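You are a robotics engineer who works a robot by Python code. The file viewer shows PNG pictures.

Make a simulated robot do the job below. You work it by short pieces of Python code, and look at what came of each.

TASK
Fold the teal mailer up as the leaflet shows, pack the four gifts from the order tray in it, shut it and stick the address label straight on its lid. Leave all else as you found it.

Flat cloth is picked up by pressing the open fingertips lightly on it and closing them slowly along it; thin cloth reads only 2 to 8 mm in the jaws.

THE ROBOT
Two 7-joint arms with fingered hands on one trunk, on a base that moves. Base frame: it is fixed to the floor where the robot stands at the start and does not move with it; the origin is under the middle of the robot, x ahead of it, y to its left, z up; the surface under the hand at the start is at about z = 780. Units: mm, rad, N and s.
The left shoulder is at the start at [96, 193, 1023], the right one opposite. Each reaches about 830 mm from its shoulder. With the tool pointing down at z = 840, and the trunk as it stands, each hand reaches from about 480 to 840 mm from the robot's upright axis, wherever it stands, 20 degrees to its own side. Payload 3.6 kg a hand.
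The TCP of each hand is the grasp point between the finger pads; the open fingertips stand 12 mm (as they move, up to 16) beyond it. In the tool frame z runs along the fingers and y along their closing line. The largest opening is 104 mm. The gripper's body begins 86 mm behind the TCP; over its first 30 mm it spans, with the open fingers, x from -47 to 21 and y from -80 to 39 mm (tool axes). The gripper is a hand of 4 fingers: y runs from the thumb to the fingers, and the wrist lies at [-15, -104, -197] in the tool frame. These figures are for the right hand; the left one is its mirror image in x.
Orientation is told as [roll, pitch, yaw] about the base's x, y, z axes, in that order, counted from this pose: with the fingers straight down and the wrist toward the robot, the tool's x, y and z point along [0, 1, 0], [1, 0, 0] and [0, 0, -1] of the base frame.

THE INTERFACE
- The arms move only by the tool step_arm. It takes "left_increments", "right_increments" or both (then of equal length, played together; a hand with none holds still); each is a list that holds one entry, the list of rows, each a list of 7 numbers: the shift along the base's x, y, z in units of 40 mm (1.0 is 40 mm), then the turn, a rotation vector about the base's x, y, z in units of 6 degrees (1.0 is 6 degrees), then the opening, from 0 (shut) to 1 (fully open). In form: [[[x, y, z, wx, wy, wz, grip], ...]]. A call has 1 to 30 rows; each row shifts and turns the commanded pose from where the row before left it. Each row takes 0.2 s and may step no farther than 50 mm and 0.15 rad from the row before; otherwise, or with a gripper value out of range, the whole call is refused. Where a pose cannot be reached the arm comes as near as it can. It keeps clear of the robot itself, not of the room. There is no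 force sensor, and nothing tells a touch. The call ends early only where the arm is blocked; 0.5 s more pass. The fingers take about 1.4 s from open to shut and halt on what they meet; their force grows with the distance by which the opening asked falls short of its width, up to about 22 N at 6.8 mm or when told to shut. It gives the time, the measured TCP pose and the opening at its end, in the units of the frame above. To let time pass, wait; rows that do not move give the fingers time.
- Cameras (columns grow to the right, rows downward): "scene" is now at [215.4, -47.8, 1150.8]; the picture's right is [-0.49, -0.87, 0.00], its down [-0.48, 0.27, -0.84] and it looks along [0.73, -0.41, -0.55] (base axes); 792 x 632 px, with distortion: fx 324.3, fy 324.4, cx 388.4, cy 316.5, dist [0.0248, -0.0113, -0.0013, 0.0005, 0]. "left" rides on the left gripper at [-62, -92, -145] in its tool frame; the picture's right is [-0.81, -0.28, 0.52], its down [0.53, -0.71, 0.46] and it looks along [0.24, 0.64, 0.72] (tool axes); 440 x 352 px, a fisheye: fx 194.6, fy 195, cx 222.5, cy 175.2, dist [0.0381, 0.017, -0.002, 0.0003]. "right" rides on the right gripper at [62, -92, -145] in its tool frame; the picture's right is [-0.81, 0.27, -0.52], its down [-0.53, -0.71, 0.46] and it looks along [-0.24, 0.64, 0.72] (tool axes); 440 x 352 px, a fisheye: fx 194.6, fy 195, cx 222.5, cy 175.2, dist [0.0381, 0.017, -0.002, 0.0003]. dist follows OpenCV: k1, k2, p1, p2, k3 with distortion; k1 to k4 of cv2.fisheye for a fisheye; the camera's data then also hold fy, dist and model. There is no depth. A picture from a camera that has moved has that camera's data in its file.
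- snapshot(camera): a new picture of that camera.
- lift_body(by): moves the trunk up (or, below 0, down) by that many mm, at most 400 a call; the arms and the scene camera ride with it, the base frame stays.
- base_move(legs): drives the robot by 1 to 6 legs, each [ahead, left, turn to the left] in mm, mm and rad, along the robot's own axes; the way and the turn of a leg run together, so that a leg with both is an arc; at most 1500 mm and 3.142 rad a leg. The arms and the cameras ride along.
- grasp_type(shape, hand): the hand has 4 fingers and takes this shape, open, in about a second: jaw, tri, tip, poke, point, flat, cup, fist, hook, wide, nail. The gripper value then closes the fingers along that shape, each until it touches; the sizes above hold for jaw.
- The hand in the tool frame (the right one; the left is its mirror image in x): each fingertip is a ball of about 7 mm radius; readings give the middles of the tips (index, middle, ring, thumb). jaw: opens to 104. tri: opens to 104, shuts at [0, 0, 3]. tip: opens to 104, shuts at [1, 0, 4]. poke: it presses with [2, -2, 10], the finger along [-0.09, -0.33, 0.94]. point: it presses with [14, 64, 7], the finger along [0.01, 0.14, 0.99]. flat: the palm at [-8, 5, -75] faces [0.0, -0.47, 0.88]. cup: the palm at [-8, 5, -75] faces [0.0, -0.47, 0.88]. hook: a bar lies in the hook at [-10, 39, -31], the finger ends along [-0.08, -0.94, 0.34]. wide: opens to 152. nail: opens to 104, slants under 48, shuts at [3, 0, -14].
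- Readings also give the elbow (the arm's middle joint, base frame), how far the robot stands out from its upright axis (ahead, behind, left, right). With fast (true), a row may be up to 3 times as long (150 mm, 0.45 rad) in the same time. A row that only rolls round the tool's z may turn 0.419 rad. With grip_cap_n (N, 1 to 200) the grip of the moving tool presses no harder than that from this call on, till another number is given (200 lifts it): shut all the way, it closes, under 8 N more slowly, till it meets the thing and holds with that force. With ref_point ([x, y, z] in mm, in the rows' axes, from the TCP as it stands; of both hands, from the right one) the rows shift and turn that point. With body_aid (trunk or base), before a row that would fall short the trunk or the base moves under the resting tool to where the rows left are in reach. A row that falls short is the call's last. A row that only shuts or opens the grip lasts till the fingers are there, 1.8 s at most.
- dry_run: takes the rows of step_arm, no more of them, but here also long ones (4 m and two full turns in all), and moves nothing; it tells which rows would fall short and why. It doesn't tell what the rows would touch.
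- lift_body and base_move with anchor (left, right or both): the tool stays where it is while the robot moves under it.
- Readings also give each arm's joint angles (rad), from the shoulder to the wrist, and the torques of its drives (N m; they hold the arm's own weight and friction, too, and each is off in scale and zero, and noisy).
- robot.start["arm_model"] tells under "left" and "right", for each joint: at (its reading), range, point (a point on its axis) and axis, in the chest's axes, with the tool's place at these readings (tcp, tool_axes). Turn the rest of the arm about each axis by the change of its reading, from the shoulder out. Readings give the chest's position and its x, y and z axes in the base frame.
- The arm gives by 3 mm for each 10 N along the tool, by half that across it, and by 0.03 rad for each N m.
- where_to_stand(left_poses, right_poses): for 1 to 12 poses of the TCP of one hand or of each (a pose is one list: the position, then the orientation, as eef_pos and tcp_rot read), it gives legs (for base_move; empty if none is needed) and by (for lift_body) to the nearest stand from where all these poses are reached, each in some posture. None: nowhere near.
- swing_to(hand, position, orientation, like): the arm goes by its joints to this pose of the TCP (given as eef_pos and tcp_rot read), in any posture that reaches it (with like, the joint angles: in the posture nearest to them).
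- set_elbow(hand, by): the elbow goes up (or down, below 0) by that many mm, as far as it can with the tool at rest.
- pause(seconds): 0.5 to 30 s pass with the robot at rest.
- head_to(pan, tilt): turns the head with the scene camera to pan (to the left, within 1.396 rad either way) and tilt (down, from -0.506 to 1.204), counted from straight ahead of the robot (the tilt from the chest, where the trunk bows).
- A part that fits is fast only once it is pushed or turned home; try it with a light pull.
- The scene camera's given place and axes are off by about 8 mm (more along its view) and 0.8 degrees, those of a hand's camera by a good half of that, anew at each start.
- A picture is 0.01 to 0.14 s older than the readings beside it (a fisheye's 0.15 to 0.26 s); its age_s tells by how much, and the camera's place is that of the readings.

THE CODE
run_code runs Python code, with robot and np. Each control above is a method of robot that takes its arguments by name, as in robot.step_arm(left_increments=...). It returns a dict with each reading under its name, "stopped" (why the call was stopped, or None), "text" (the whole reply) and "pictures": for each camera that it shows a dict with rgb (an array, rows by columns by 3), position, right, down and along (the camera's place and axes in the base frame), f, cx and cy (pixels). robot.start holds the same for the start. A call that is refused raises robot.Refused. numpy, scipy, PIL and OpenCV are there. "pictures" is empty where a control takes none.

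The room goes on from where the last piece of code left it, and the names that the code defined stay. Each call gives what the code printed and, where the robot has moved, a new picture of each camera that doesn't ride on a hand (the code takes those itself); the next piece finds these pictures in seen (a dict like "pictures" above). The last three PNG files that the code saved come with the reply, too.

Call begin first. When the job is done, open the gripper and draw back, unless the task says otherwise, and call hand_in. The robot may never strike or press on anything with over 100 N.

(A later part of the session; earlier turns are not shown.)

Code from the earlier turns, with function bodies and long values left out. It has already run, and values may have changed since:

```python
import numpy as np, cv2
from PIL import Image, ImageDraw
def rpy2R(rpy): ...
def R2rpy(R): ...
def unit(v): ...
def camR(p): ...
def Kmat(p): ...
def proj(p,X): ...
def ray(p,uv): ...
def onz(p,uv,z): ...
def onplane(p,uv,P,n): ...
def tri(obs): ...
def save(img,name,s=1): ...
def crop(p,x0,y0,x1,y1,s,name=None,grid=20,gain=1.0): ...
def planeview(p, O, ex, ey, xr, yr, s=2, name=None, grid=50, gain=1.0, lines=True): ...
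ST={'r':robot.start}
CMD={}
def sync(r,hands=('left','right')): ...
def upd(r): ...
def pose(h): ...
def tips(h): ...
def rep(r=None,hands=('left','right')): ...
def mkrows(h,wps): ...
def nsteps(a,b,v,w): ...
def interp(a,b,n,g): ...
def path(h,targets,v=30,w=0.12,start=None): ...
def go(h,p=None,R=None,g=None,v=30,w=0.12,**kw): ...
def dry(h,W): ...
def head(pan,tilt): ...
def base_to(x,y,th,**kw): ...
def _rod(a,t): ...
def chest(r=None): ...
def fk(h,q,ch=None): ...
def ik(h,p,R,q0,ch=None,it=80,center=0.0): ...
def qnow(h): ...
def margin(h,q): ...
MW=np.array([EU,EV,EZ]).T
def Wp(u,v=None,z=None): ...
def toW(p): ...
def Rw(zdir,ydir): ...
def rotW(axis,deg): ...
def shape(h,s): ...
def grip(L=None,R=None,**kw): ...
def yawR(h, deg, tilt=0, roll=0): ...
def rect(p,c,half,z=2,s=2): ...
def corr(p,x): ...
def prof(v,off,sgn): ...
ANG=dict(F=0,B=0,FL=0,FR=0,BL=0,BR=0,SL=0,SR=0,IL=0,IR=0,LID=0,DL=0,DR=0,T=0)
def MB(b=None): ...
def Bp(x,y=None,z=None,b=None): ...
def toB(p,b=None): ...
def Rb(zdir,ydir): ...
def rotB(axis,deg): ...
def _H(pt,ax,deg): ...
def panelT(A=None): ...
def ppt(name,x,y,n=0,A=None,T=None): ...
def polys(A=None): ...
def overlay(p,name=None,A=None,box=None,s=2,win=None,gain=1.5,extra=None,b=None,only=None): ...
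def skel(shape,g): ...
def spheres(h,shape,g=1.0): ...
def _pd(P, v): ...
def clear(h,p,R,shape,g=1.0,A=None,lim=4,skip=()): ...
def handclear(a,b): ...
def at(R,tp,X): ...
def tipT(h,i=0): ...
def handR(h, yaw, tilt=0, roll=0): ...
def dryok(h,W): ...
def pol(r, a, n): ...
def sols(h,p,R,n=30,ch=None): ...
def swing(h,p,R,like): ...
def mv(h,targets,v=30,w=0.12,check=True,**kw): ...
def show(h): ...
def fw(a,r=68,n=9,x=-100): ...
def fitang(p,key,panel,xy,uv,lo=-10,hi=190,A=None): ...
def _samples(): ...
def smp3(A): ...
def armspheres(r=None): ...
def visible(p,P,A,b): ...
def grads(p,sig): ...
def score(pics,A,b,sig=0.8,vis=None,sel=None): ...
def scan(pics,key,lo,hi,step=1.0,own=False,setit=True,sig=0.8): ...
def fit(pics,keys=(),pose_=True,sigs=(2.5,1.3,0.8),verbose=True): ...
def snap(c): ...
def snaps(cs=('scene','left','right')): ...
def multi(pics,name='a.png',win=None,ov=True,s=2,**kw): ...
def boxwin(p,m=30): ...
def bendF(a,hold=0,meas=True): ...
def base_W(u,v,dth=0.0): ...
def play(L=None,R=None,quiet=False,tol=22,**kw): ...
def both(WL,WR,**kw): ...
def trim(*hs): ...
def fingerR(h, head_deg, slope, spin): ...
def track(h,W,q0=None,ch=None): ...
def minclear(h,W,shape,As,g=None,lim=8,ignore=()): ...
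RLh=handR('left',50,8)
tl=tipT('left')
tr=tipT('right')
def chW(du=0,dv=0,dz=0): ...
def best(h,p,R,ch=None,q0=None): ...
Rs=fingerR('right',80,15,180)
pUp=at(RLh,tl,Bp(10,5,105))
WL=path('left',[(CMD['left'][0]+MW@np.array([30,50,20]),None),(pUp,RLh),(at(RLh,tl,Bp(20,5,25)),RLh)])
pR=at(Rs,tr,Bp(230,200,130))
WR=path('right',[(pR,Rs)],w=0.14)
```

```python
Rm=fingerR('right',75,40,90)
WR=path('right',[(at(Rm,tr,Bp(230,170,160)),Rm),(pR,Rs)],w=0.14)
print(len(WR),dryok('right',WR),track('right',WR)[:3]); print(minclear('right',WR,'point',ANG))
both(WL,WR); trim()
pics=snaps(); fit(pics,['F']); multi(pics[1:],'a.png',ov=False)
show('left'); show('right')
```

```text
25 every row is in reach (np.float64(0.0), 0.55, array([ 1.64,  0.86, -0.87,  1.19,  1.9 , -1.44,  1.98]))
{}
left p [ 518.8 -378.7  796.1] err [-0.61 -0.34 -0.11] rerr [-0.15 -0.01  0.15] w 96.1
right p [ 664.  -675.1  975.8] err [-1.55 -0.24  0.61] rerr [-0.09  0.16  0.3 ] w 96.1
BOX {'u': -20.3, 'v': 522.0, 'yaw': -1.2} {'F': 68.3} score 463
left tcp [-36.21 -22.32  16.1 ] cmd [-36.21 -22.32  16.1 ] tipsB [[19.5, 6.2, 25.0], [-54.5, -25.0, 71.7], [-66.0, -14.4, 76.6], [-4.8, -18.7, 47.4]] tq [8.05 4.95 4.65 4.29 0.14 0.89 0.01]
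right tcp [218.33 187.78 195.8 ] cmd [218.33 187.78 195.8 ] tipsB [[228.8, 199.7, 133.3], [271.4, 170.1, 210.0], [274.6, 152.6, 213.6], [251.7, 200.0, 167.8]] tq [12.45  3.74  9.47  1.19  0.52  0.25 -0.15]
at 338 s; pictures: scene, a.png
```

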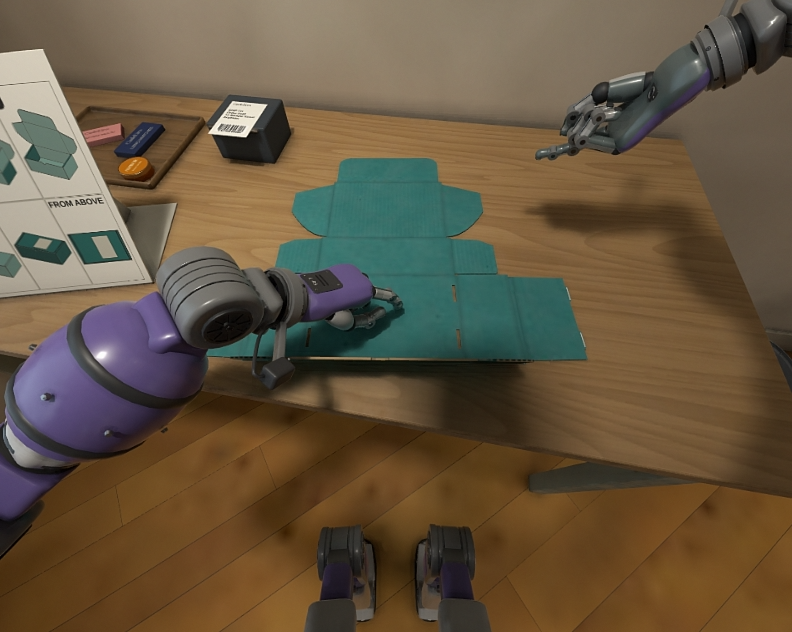

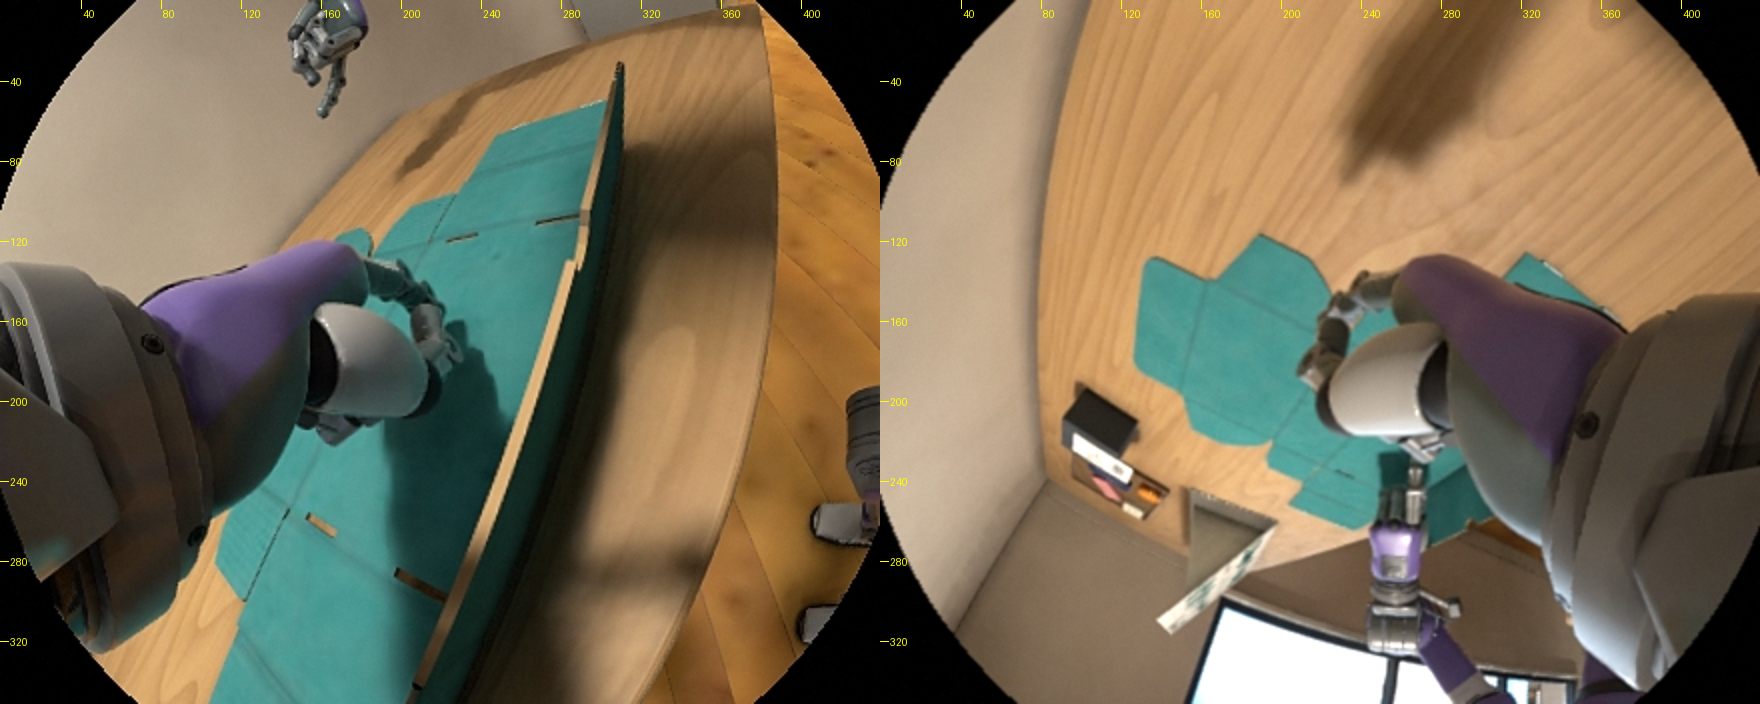

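```python
def tipgo(h,X,R=None,i=0,tp=None,**kw):
    R=CMD[h][1] if R is None else R; tp=tipT(h,i) if tp is None else tp
    return mv(h,[(at(R,tp,X),R)],**kw)
tl=tipT('left')
for z in (14,10,7,4):
    tipgo('left',Bp(20,5,z),tp=tl,v=4,quiet=True); show('left')
tr=tipT('right')
tipgo('right',Bp(200,245,25),tp=tr,v=20); tr=tipT('right'); print(tr)
for z in (14,11,9,7,5):
    tipgo('right',Bp(200,245,z),tp=tr,v=4,quiet=True); show('right')
p=snap('scene'); uv=proj(p,Bp(190,245,0))[0].astype(int); overlay(p,'a.png',win=(uv[0]-60,uv[1]-60,uv[0]+80,uv[1]+40),s=8)
```

```text
left tcp [-37.27 -23.5    3.2 ] cmd [-35.72 -23.55   5.06] tipsB [[18.5, 5.1, 12.0], [-55.4, -26.1, 58.9], [-66.9, -15.5, 63.7], [-5.8, -19.8, 34.4]] tq [7.81 4.41 4.43 4.41 0.02 0.89 0.02]
left tcp [-36.57 -23.84   0.6 ] cmd [-35.72 -23.55   1.06] tipsB [[19.2, 4.7, 9.5], [-54.8, -26.5, 56.2], [-66.3, -15.9, 61.1], [-5.1, -20.2, 31.9]] tq [ 7.71  4.42  4.29  4.27  0.02  0.89 -0.02]
left tcp [-36.76 -23.89  -0.9 ] cmd [-35.72 -23.55  -1.94] tipsB [[19.7, 5.1, 7.7], [-55.1, -26.7, 54.7], [-66.7, -16.1, 59.5], [-5.4, -20.3, 30.5]] tq [ 6.94  5.44  4.03  3.67  0.09  0.56 -0.05]
left tcp [-35.95 -23.39  -2.3 ] cmd [-35.72 -23.55  -4.94] tipsB [[22.0, 7.0, 7.9], [-54.9, -26.4, 53.1], [-66.4, -15.9, 57.9], [-4.9, -19.9, 29.4]] tq [ 5.53  5.75  3.43  2.6   0.    0.11 -0.09]
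right p [ 714.5 -657.5  866.4] err [-0.21  0.12 -1.09] rerr [ 0.07  0.01 -0.12] w 96.1
[13.7 63.  -0.4]
right tcp [189.48 232.4   76.3 ] cmd [189.55 233.04  76.49] tipsB [[199.9, 244.3, 13.8], [242.4, 214.5, 90.4], [245.6, 197.0, 94.1], [222.9, 244.5, 48.3]] tq [13.95  4.17  6.84  1.53  0.6   0.07 -0.09]
right tcp [188.95 233.3   72.8 ] cmd [189.55 233.04  73.49] tipsB [[199.4, 245.2, 10.3], [241.9, 215.5, 87.0], [245.1, 198.0, 90.6], [222.4, 245.4, 44.8]] tq [13.89  4.15  6.83  1.48  0.61  0.09 -0.1 ]
right tcp [188.91 233.5   70.6 ] cmd [189.55 233.04  71.49] tipsB [[199.5, 245.4, 8.1], [241.8, 215.6, 84.9], [245.0, 198.1, 88.5], [222.4, 245.5, 42.6]] tq [14.17  2.96  6.71  1.21  0.62  0.01 -0.11]
right tcp [189.2  233.57  69.5 ] cmd [189.55 233.04  69.49] tipsB [[199.6, 245.5, 7.0], [242.2, 215.9, 83.6], [245.4, 198.3, 87.3], [222.6, 245.7, 41.5]] tq [13.68  4.31  6.78  1.54  0.6   0.06 -0.11]
right tcp [190.3  232.39  67.8 ] cmd [189.55 233.04  67.49] tipsB [[199.6, 245.2, 6.8], [243.4, 214.8, 82.0], [246.6, 197.3, 85.6], [223.7, 244.6, 39.8]] tq [13.47  3.49  6.29  1.31  0.51 -0.05 -0.1 ]
at 346 s; pictures: scene, a.png
```

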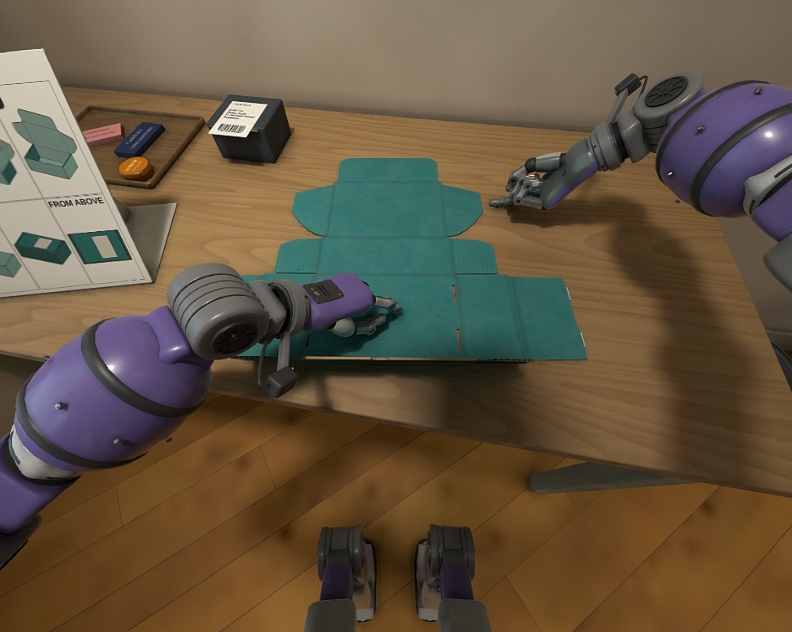

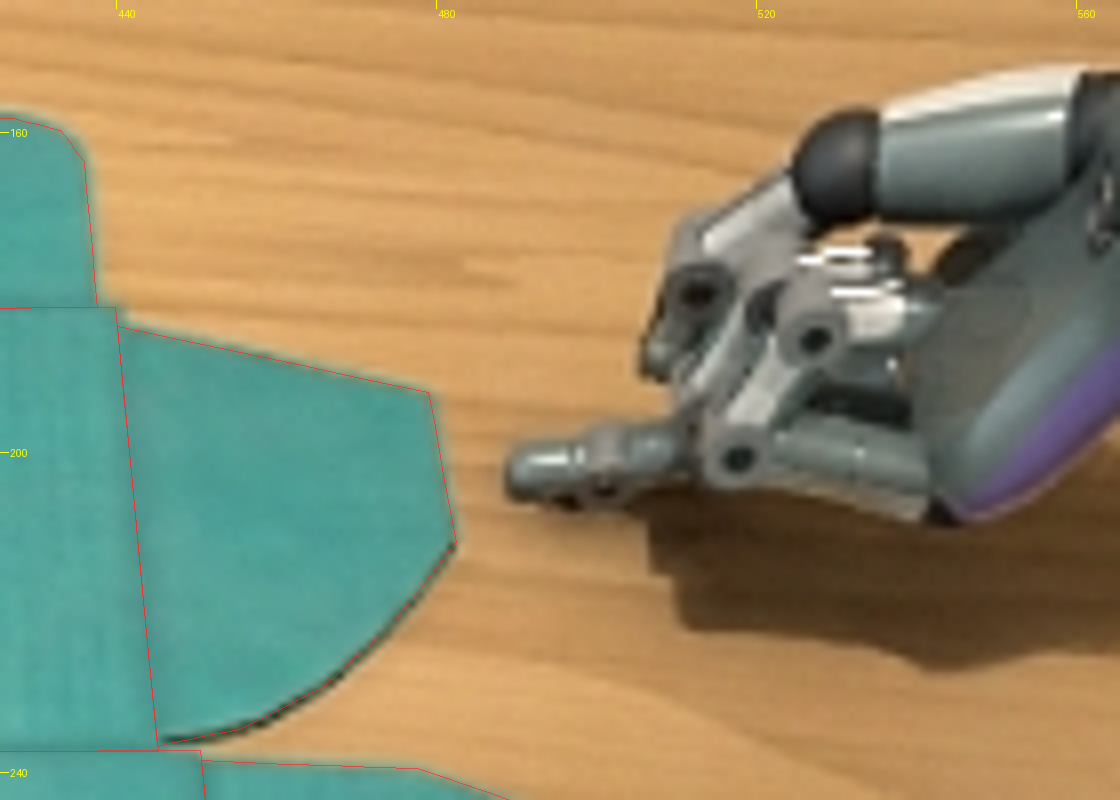

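```python
tipgo('left',Bp(20,5,0),tp=tl,v=3,quiet=True); show('left')
ims=[]
for x,z in [(190,5),(185,5),(181,5.5)]:
    tipgo('right',Bp(x,245,z),tp=tr,v=2,quiet=True); show('right')
    p=snap('scene'); ims.append(overlay(p,win=(uv[0]-45,uv[1]-35,uv[0]+35,uv[1]+35),s=7))
def strip(ims,name='a.png'):
    o=Image.new('RGB',(sum(i.width for i in ims),max(i.height for i in ims))); x=0
    for i in ims: o.paste(i,(x,0)); x+=i.width
    o.save(name)
strip(ims)
```

```text
left tcp [-35.55 -23.81  -3.7 ] cmd [-35.72 -23.55  -8.94] tipsB [[20.9, 5.5, 7.7], [-54.9, -27.3, 51.5], [-66.5, -16.8, 56.3], [-4.7, -20.7, 28.2]] tq [ 3.94  6.17  1.98  0.63 -0.19 -0.86 -0.2 ]
right tcp [181.43 233.36  67.7 ] cmd [179.55 233.04  67.49] tipsB [[191.5, 245.2, 5.6], [234.4, 215.6, 82.0], [237.6, 198.1, 85.6], [215.0, 245.6, 39.8]] tq [12.05  1.91  5.33  1.61  0.34 -0.12 -0.1 ]
right tcp [175.45 233.88  69.  ] cmd [174.55 233.04  67.49] tipsB [[184.2, 245.6, 7.5], [228.3, 216.0, 83.4], [231.5, 198.5, 87.0], [209.0, 246.0, 41.1]] tq [12.79  1.41  5.48  1.06  0.25 -0.07 -0.08]
right tcp [172.8  233.35  70.8 ] cmd [170.55 233.04  67.99] tipsB [[183.5, 245.8, 8.3], [225.6, 215.3, 85.5], [228.6, 197.8, 89.1], [206.6, 245.4, 43.1]] tq [11.62  0.6   4.39  1.74  0.2  -0.02 -0.05]
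at 351 s; pictures: scene, a.png
```

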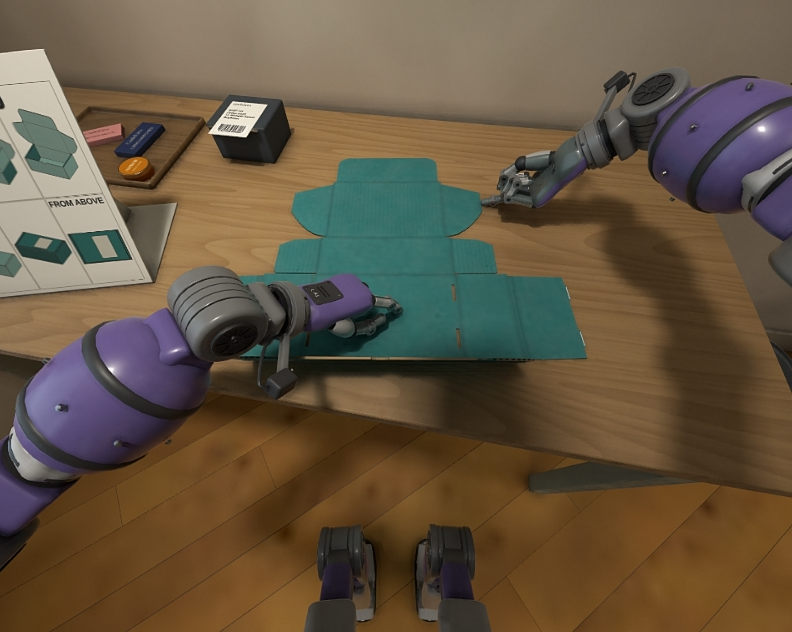

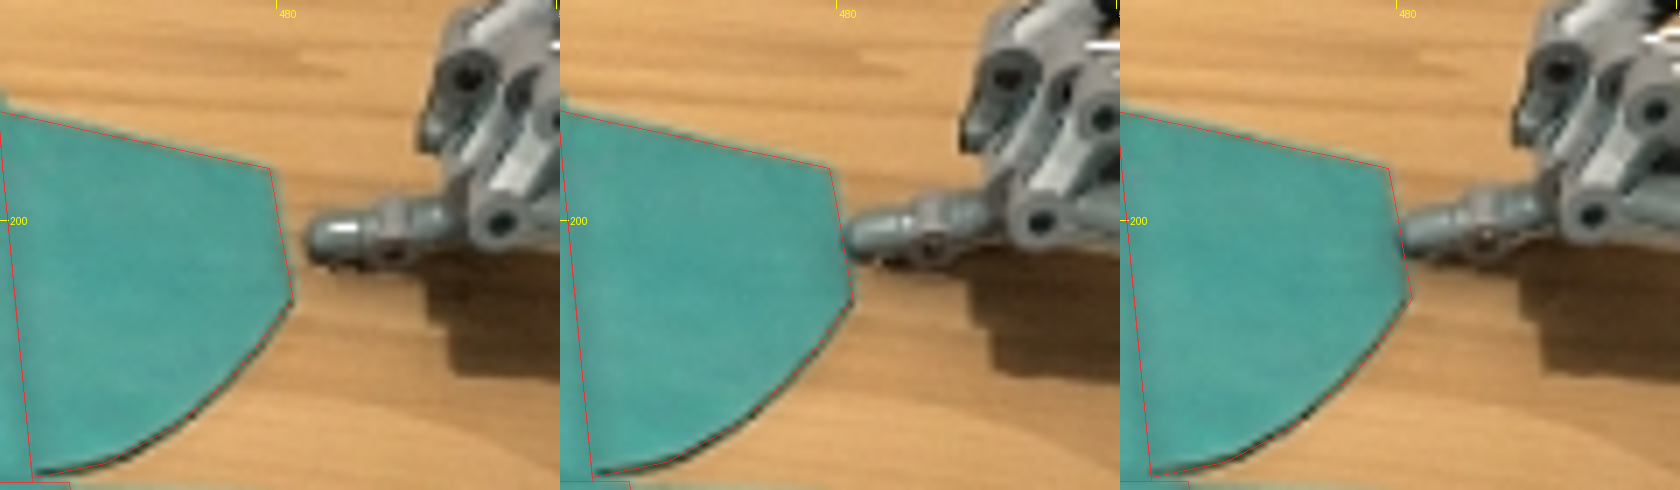

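```python
ims=[]
for x,z in [(181,10),(180,16),(179,24)]:
    tipgo('right',Bp(x,245,z),tp=tr,v=2,quiet=True); show('right')
    p=snap('scene'); ims.append(overlay(p,win=(uv[0]-45,uv[1]-35,uv[0]+35,uv[1]+35),s=7))
strip(ims)
```

```text
right tcp [170.69 233.15  71.8 ] cmd [170.55 233.04  72.49] tipsB [[184.7, 246.2, 5.9], [223.6, 215.3, 86.0], [226.8, 197.8, 89.6], [204.1, 245.3, 43.8]] tq [12.82  2.27  6.26  0.95  0.45 -0.22 -0.12]
right tcp [170.01 232.99  78.  ] cmd [169.55 233.04  78.49] tipsB [[180.1, 245.2, 16.5], [223.0, 215.3, 92.2], [226.2, 197.8, 95.8], [203.4, 245.1, 49.9]] tq [14.43  2.62  7.67  1.01  0.66 -0.01 -0.15]
right tcp [167.44 233.82  86.7 ] cmd [168.55 233.04  86.49] tipsB [[177.7, 246.0, 25.2], [220.4, 216.0, 100.9], [223.6, 198.4, 104.5], [200.9, 245.9, 58.7]] tq [14.28  3.87  7.47  1.26  0.55  0.14 -0.09]
at 355 s; pictures: scene, a.png
```

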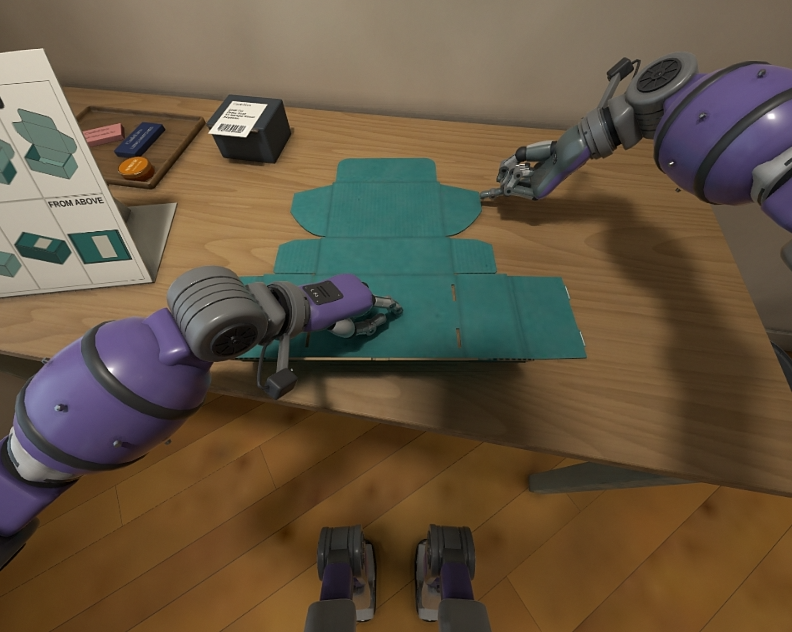

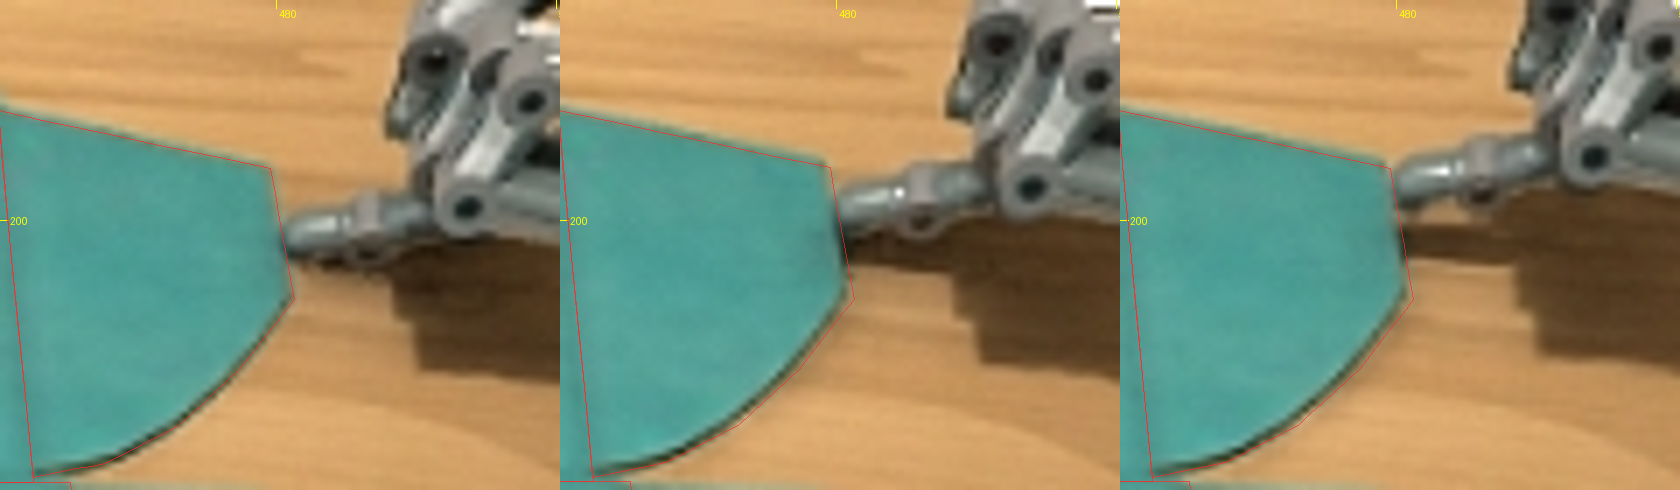

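```python
head(-0.1,0.6)
p=snap('scene'); C=toW(p['position']); print(C)
Rq=rotB((1,0,0),-25)@fingerR('right',90,10,180)
X=p['position']+MW@np.array([20,150,-70])
W_=path('right',[(CMD['right'][0]+[0,0,60],None),(at(Rq,tr,X),Rq)]); print(dryok('right',W_))
mv('right',[(CMD['right'][0]+[0,0,60],None),(at(Rq,tr,X),Rq)])
p=snap('scene'); P_,R_=pose('right'); t=tips('right')[0]
im=planeview(p,t,-R_[:,2],-R_[:,1],(-20,60),(-20,30),s=14,grid=5,gain=1.6,name='a.png')
```

```text
[  0.53 295.67 476.56]
every row is in reach
right p [ 462.5 -444.2 1251. ] err [-0.76 -0.55  1.6 ] rerr [-0.04 -0.1  -0.09] w 0.1
at 361 s; pictures: scene, a.png
```

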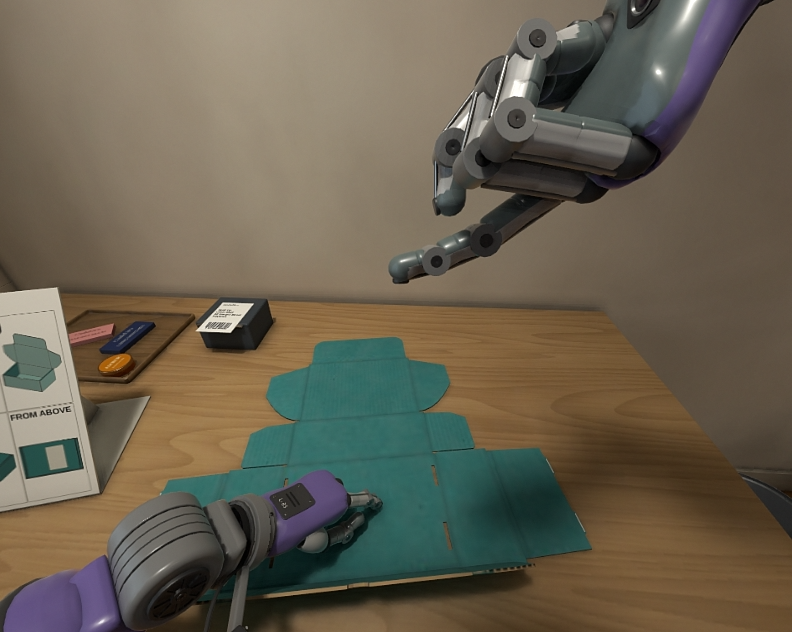

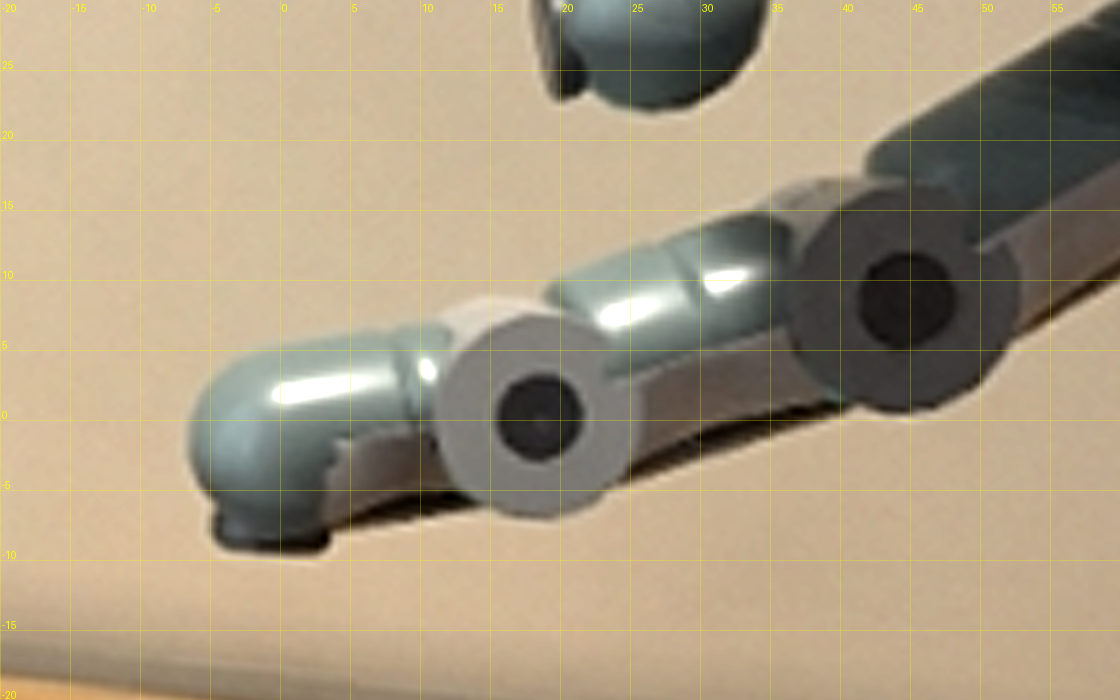

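```python
head(0,1.0)
mv('right',[(at(Rs,tr,Bp(240,220,120)),Rs),(at(Rs,tr,Bp(215,245,25)),Rs)])
mv('left',[(CMD['left'][0]+[0,0,25],None)],v=8); mv('left',[(at(RLh,tl,Bp(10,5,110)),None)])
shape('left','jaw')
pics=snaps(); fit(pics,['F'])
print(qnow('left'))
for x in (0,40):
  for tilt in (10,23):
    R=handR('left',0,tilt); o=pol(62,68,0); X=Bp(x,-76.7-o[0],o[1])
    print(x,tilt,best('left',X,R),best('left',X+MW@np.array([0,20,110]),R),best('left',X+MW@np.array([0,-25,-20]),handR('left',0,tilt+28))[1])
```

```text
right p [ 711.1 -672.5  867.5] err [-0.01 -0.24  0.02] rerr [ 0.11 -0.09 -0.26] w 0.1
left p [ 516.6 -377.8  794.7] err [-0.89  1.09 -1.36] rerr [ 0.05  0.03 -0.06] w 96.0
left p [ 519.7 -368.8  881.5] err [-0.27  0.3   0.29] rerr [ 0.05  0.03 -0.06] w 0.2
BOX {'u': -22.6, 'v': 522.1, 'yaw': -1.0} {'F': 67.9} score 477
[ 0.95  0.71 -0.56  2.39  0.88 -1.35  0.17]
0 10 ((np.float64(14.3), array([ 0.43,  0.07, -0.91,  2.49, -0.67, -1.76,  0.56]), array([-200.32,  151.6 ,   43.87])), 0.02) ((np.float64(32.4), array([ 2.71,  0.15, -2.01,  2.49,  1.14, -1.47,  2.38]), array([-220.22,  427.97,  525.07])), 0.02) 0.13
0 23 ((np.float64(9.1), array([ 0.63,  0.36, -1.26,  2.49, -0.81, -1.74,  0.97]), array([-285.73,  203.03,   57.93])), 0.02) ((np.float64(49.9), array([ 2.95, -0.27, -2.15,  2.49,  1.15, -1.44,  2.82]), array([-91.93, 370.6 , 566.32])), 0.02) 0.28
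40 10 ((np.float64(0.0), array([ 0.51,  0.04, -1.02,  2.44, -0.69, -1.8 ,  0.63]), array([-188.08,  171.54,   43.95])), 0.08) ((np.float64(3.7), array([ 2.39,  0.16, -1.8 ,  2.49,  1.01, -1.8 ,  2.32]), array([-221.03,  465.87,  439.44])), 0.02) 0.23
40 23 ((np.float64(0.0), array([ 0.41,  0.15, -1.13,  2.42, -0.93, -1.56,  0.77]), array([-222.  ,  139.13,   45.36])), 0.09) ((np.float64(17.8), array([ 2.67, -0.16, -2.03,  2.49,  1.03, -1.74,  2.71]), array([-124.1 ,  426.4 ,  510.71])), 0.02) 0.37
at 370 s; pictures: scene
```

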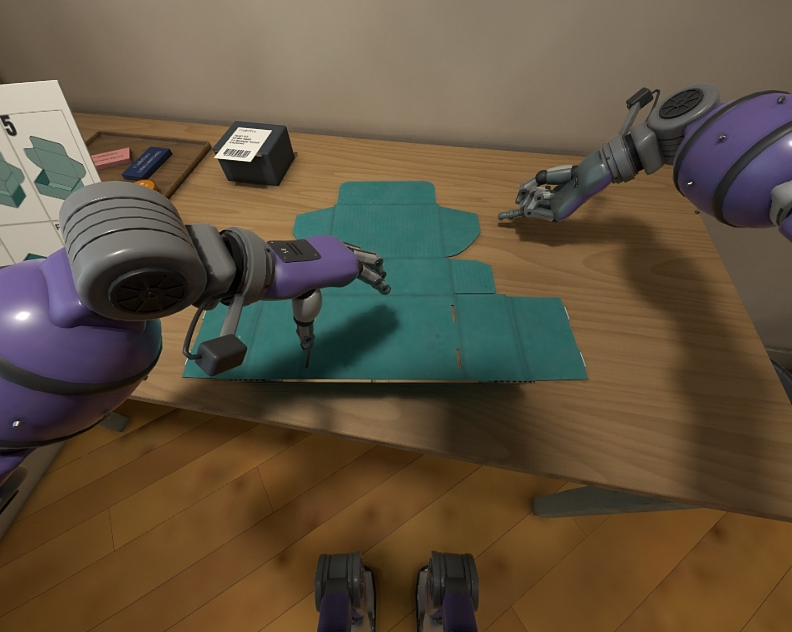

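```python
shape('left','flat'); print(ST['r']['left_fingertips'])
RP=handR('left',58,29); cp_=np.array([10,80,-38.])+8.5*np.array([0,-0.66,0.75])
def edgeF(a,x=15,dz=0): 
    o=pol(83.3,a,0); return Bp(x,-76.7-o[0],o[1]+dz)
W0=path('left',[(at(RP,cp_,edgeF(68,dz=50)),RP),(at(RP,cp_,edgeF(68,dz=8)),RP)])
As=list(range(68,37,-3)); W1=[(at(RP,cp_,edgeF(a)),RP,1.0) for a in As]
print(dryok('left',W0+W1)); print(minclear('left',W0,'flat',ANG)); print(minclear('left',W1,'flat',[{'F':a} for a in As]))
print([clear('left',w[0],w[1],'flat',A={'F':a},lim=6) for w,a in list(zip(W1,As))[::5]])
```

```text
[[-11.2, 95.0, -23.0], [10.7, 102.1, -14.1], [32.3, 91.8, -19.1], [-48.2, 53.5, -44.9]]
left hand would fall short: row 2, 3, 4, 5 (row 2: joint 4 at its end (1 is at the shoulder); short by 7.0 mm and 0.017 rad; another posture of the arm reaches the last pose; with body_aid the robot looks for a place from which the rows are in reach)
left fingertips at the last pose, as now bent (base frame): [[378.0, -425.0, 834.0], [402.0, -428.0, 830.0], [419.0, -412.0, 830.0], [329.0, -392.0, 833.0]]
{'F': ('index_tip', 3.2, 6)}
{'F': ('index_tip', -2.0, 10)}
[{'F': ('index_tip', -2.0)}, {'F': ('index_tip', -2.0)}, {'F': ('index_tip', -2.0)}]
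at 373 s; pictures: scene
```

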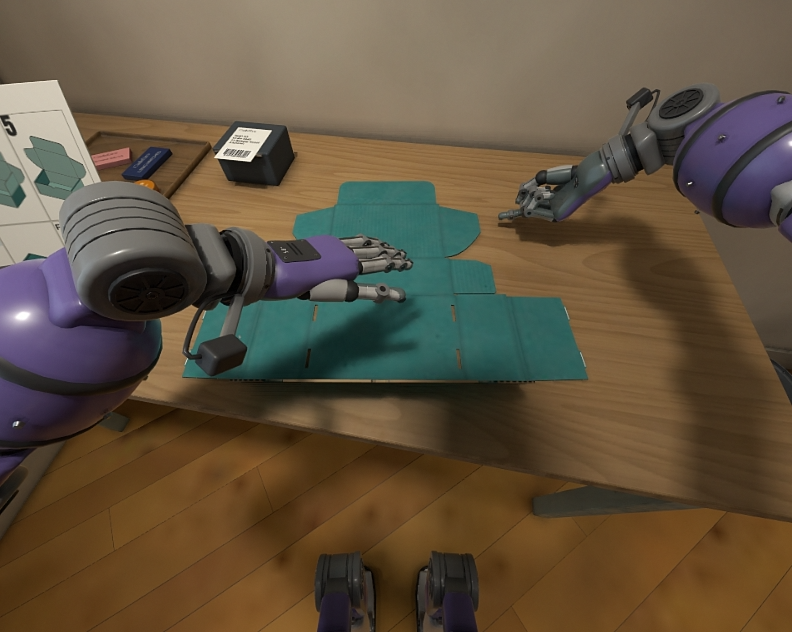

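```python
for yaw,tilt,roll in [(66,29,-8),(66,29,8),(72,29,-8),(72,33,-5)]:
    RP=handR('left',yaw,tilt,roll); cp_=np.array([20,76,-41.])+8.5*np.array([0,-0.66,0.75])
    W0=path('left',[(at(RP,cp_,edgeF(68,dz=30)),RP),(at(RP,cp_,edgeF(68,dz=8)),RP)])
    W1=[(at(RP,cp_,edgeF(a)),RP,1.0) for a in As]
    S,nm=spheres('left','flat'); P=toB(W1[0][0]+S[:,:3]@RP.T); d=_pd(P,polys({'F':68})['F'])-S[:,3]-1; ix=np.argsort(d)[:5]
    print(yaw,tilt,roll,dryok('left',W0+W1)[:100],[(nm[i],round(d[i],1)) for i in ix])
```

```text
66 29 -8 left hand would fall short: row 3 (row 3: joint 4 at its end (1 is at the shoulder); short by 10.0 m [('middle2', np.float64(-6.8)), ('middle2', np.float64(-6.1)), ('middle2', np.float64(-4.9)), ('middle2', np.float64(-4.7)), ('middle_tip', np.float64(-3.4))]
66 29 8 every row is in reach [('middle2', np.float64(-4.4)), ('middle2', np.float64(-3.9)), ('middle2', np.float64(-3.8)), ('middle_tip', np.float64(-2.8)), ('middle2', np.float64(-2.5))]
72 29 -8 every row is in reach [('middle2', np.float64(-8.1)), ('middle2', np.float64(-7.4)), ('middle_tip', np.float64(-7.1)), ('middle2', np.float64(-5.5)), ('middle2', np.float64(-3.4))]
72 33 -5 every row is in reach [('middle2', np.float64(-6.9)), ('middle_tip', np.float64(-6.2)), ('middle2', np.float64(-5.6)), ('middle2', np.float64(-3.8)), ('middle2', np.float64(-2.0))]
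at 373 s; pictures: scene
```

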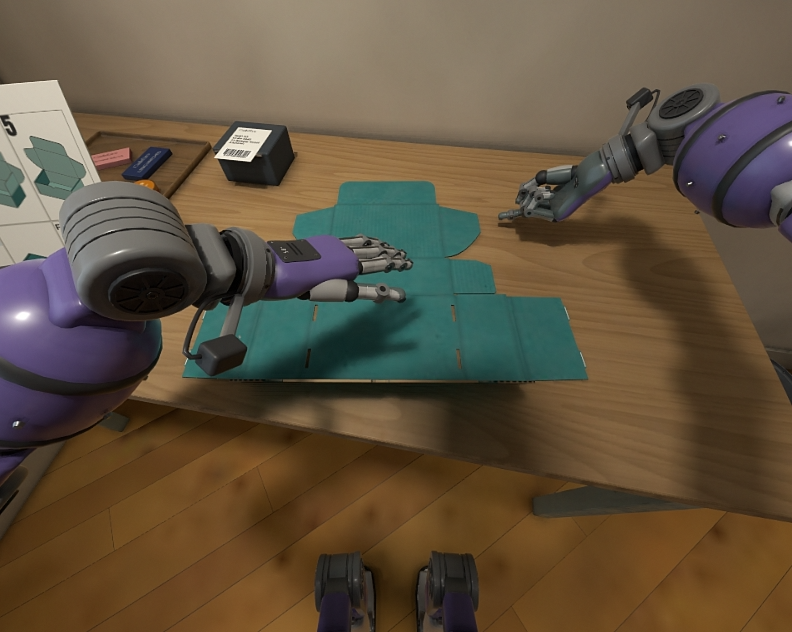

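```python
RP=handR('left',64,40,6); cp_=np.array([12,76,-41.])+8.5*np.array([0,-0.66,0.75])
W0=path('left',[(at(RP,cp_,edgeF(68,x=25,dz=30)),RP),(at(RP,cp_,edgeF(68,x=25,dz=8)),RP)])
As=list(range(68,37,-3)); W1=[(at(RP,cp_,edgeF(a,x=25)),RP,1.0) for a in As]
S,nm=spheres('left','flat'); P=toB(W1[0][0]+S[:,:3]@RP.T); d=_pd(P,polys({'F':68})['F'])-S[:,3]-1; ix=np.argsort(d)[:7]
t=dryok('left',W0+W1); print(t,[(nm[i],round(d[i],1)) for i in ix]); print(minclear('left',W0,'flat',ANG))
if 'every' in t:
    play(L=W0); play(L=W1[:6]); show('left')
    pics=snaps(); multi(pics[1:],'a.png',ov=False); overlay(pics[0],'b.png',win=(150,130,640,440),s=3)
```

```text
every row is in reach [('ring0', np.float64(-4.1)), ('ring0', np.float64(-2.6)), ('ring0', np.float64(-1.6)), ('palm', np.float64(-0.6)), ('middle1', np.float64(0.5)), ('middle1', np.float64(0.9)), ('middle1', np.float64(1.1))]
{'F': ('palm', 1.4, 6)}
left p [ 396.9 -388.5  796.1] err [ 0.92  1.37 -0.01] rerr [ 0.22 -0.22 -0.02] w 0.2
left p [ 377.  -385.1  778.4] err [-0.55  0.43  1.  ] rerr [ 0.17 -0.43  0.01] w 0.2
left tcp [   4.76 -158.82   -1.6 ] cmd [   5.06 -158.18   -2.6 ] tipsB [[59.0, -137.3, 80.2], [58.9, -110.9, 79.6], [40.6, -97.0, 78.1], [31.1, -181.8, 74.9]] tq [3.71 7.75 2.9  3.85 0.22 0.33 0.13]
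at 376 s; pictures: scene, a.png, b.png
```

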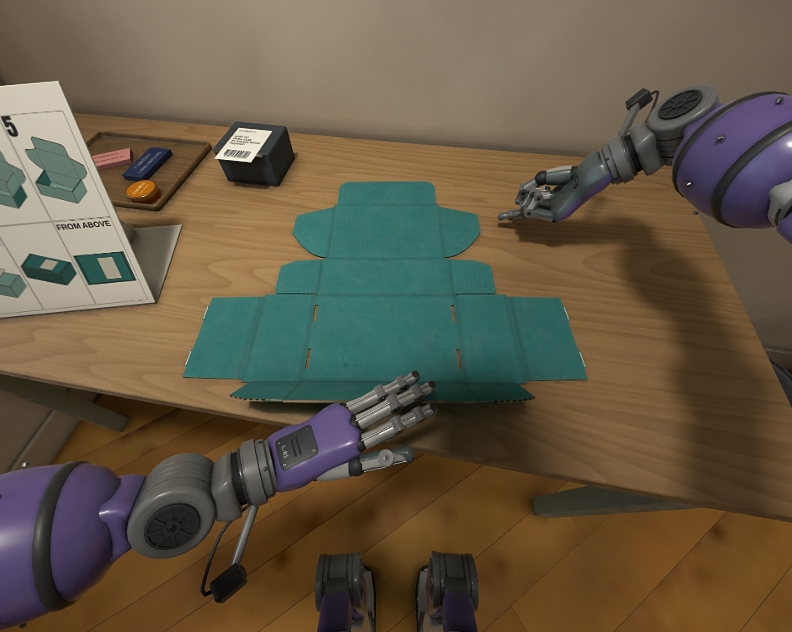

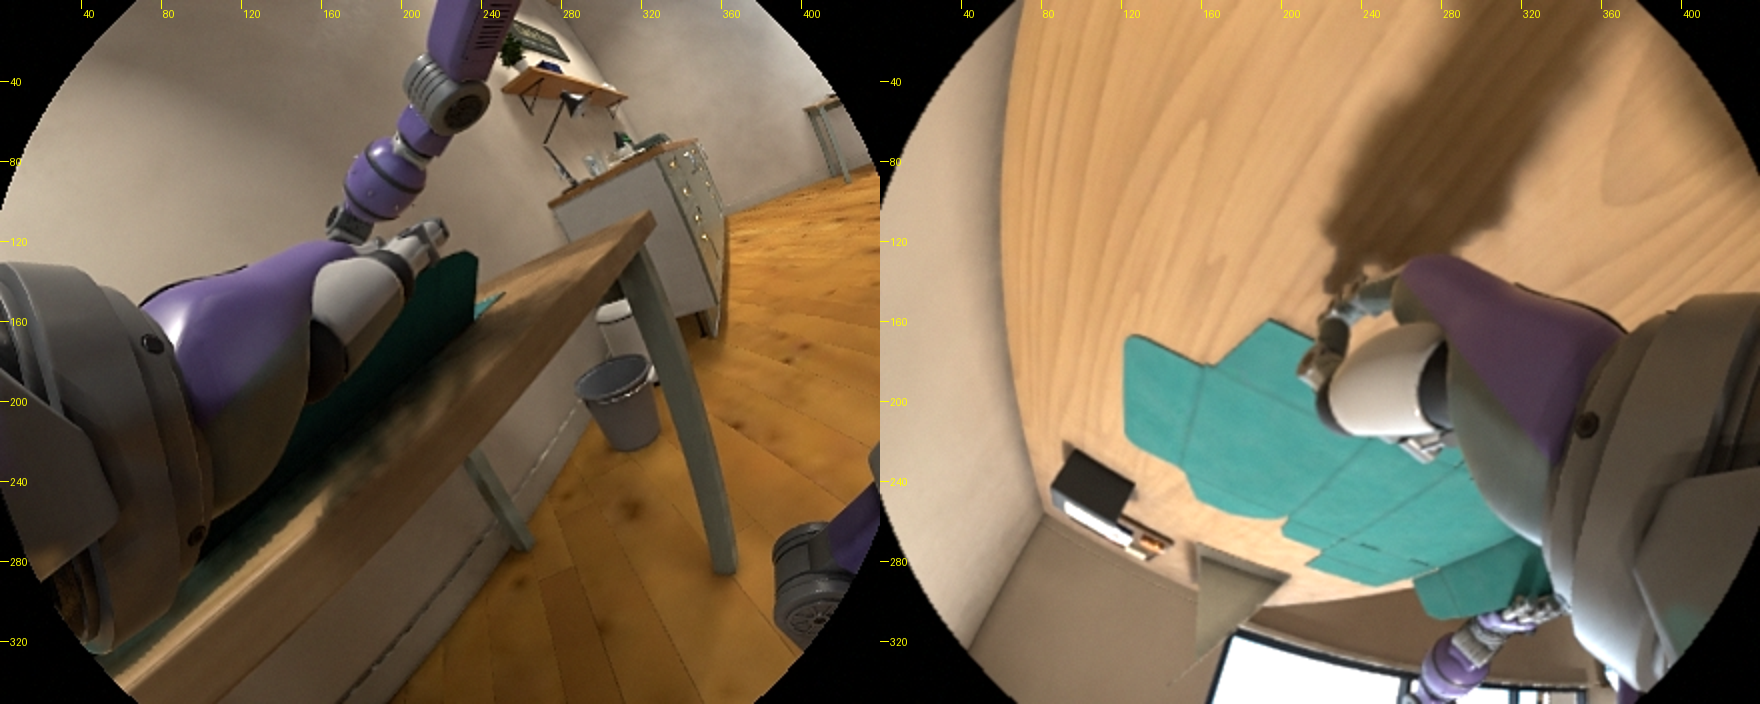

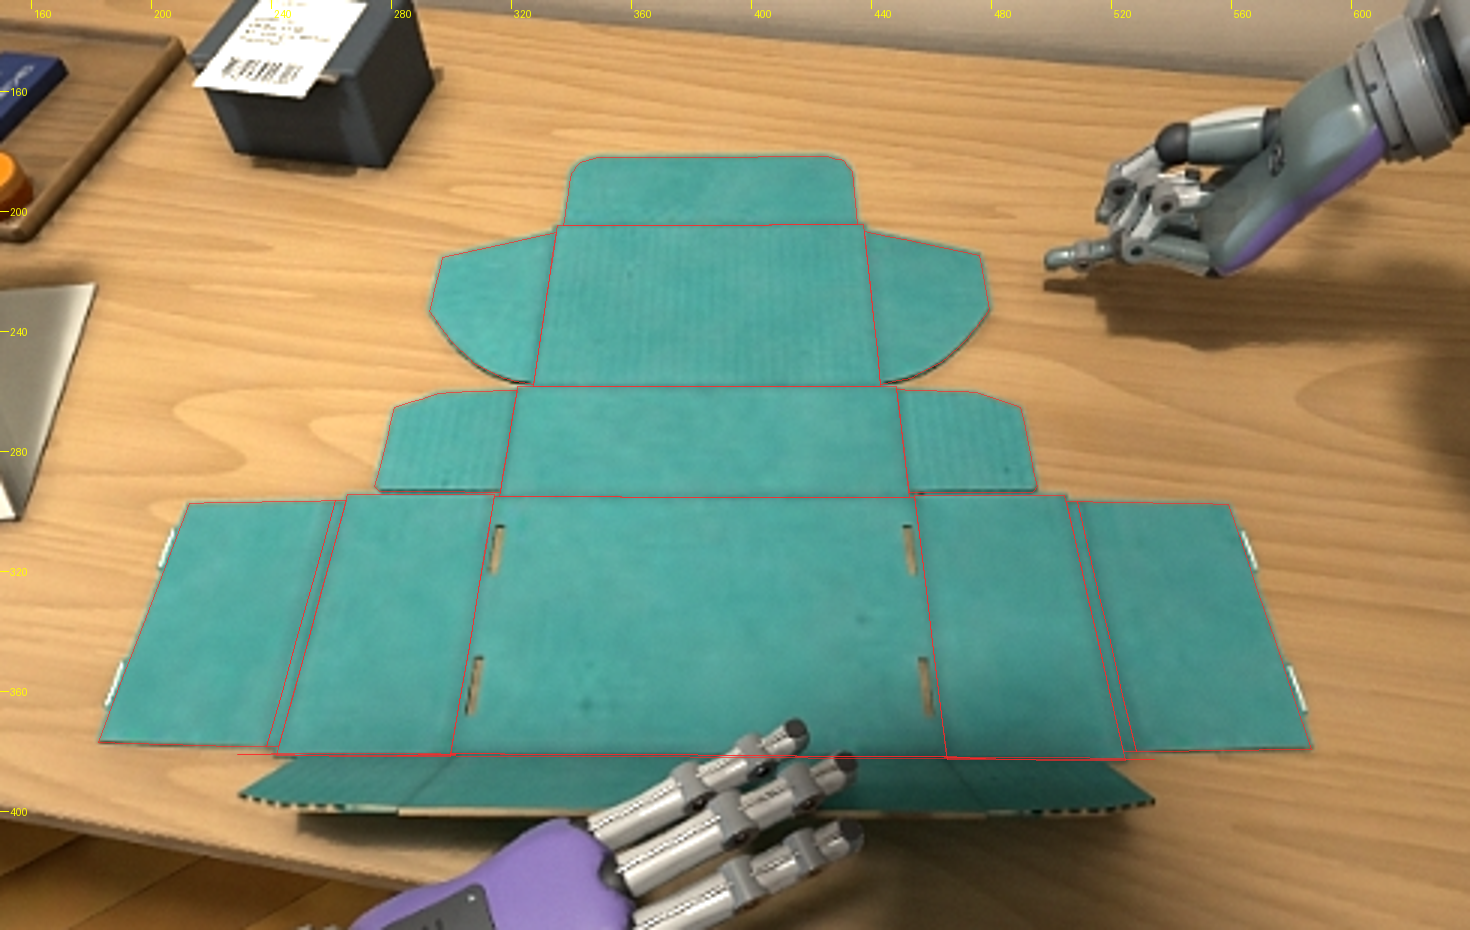

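```python
play(L=W1[6:]); show('left')
pics=snaps(); overlay(pics[0],'b.png',win=(150,130,640,440),s=3)
```

```text
left p [ 361.5 -380.9  761.6] err [-0.95  1.08 -0.56] rerr [ 0.17 -0.24 -0.14] w 0.2
left tcp [   4.22 -174.87  -18.4 ] cmd [   5.06 -173.69  -17.84] tipsB [[58.4, -153.2, 63.4], [57.5, -126.7, 65.4], [37.8, -111.3, 65.7], [30.5, -197.7, 58.2]] tq [3.   7.35 2.88 4.74 0.11 0.42 0.  ]
at 378 s; pictures: scene, b.png
```

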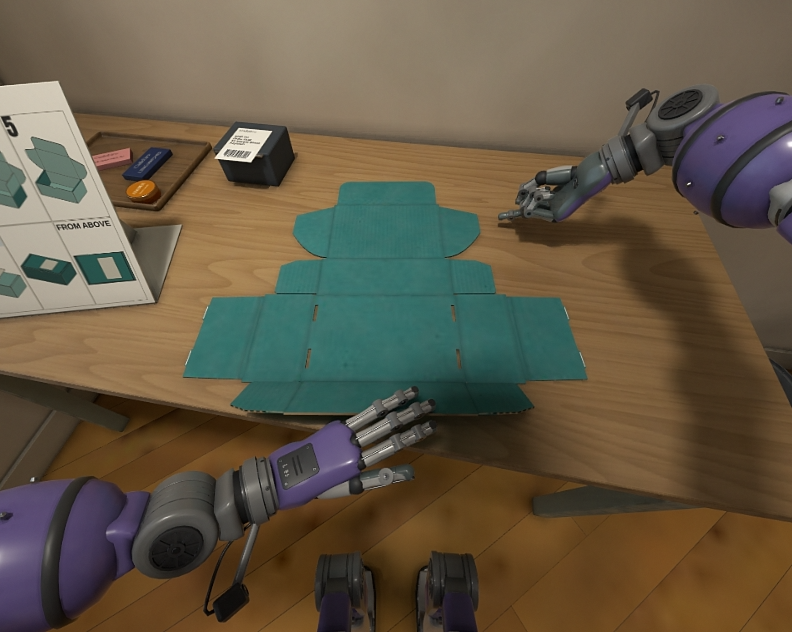

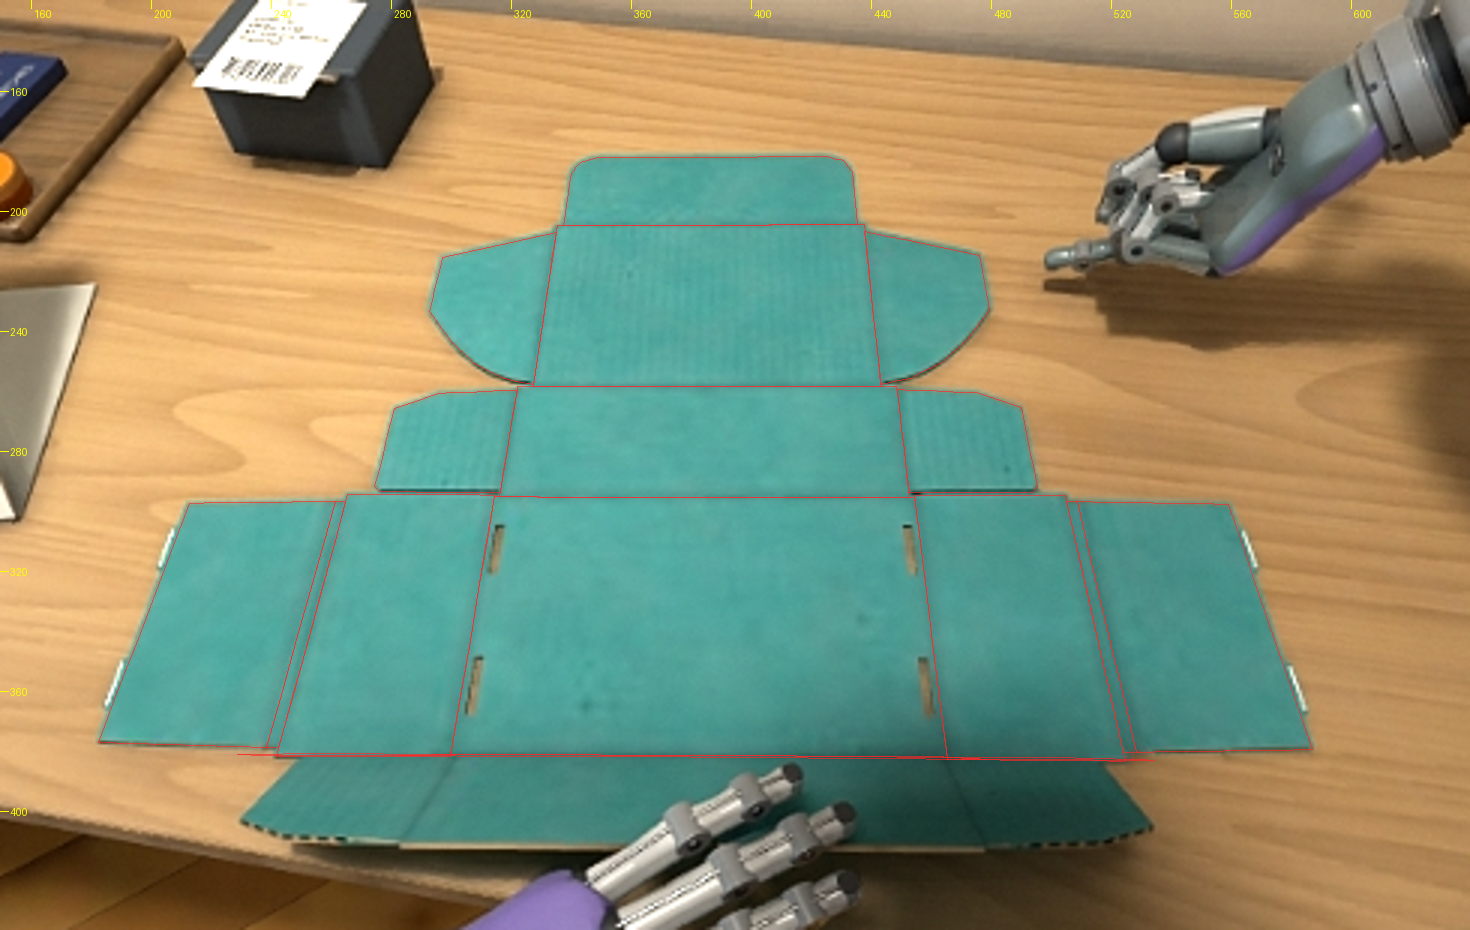

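```python
print('pressed',scan(pics[:1],'F',20,70,0.5))
play(L=W1[::-1]+[W0[-1]]+path('left',[(at(RP,cp_,edgeF(68,x=25,dz=30)),RP)],start=W0[-1]))
pics=snaps(); print('rest',scan(pics,'F',20,80,0.5))
robot.pause(seconds=10); pics=snaps(); print('rest',scan(pics,'F',20,80,0.5))
```

```text
pressed 43.5
left p [ 395.9 -389.6  817.3] err [-0.08  0.27 -0.81] rerr [-0.03 -0.17 -0.19] w 0.2
rest 52.5
rest 52.5
at 392 s; pictures: scene
```

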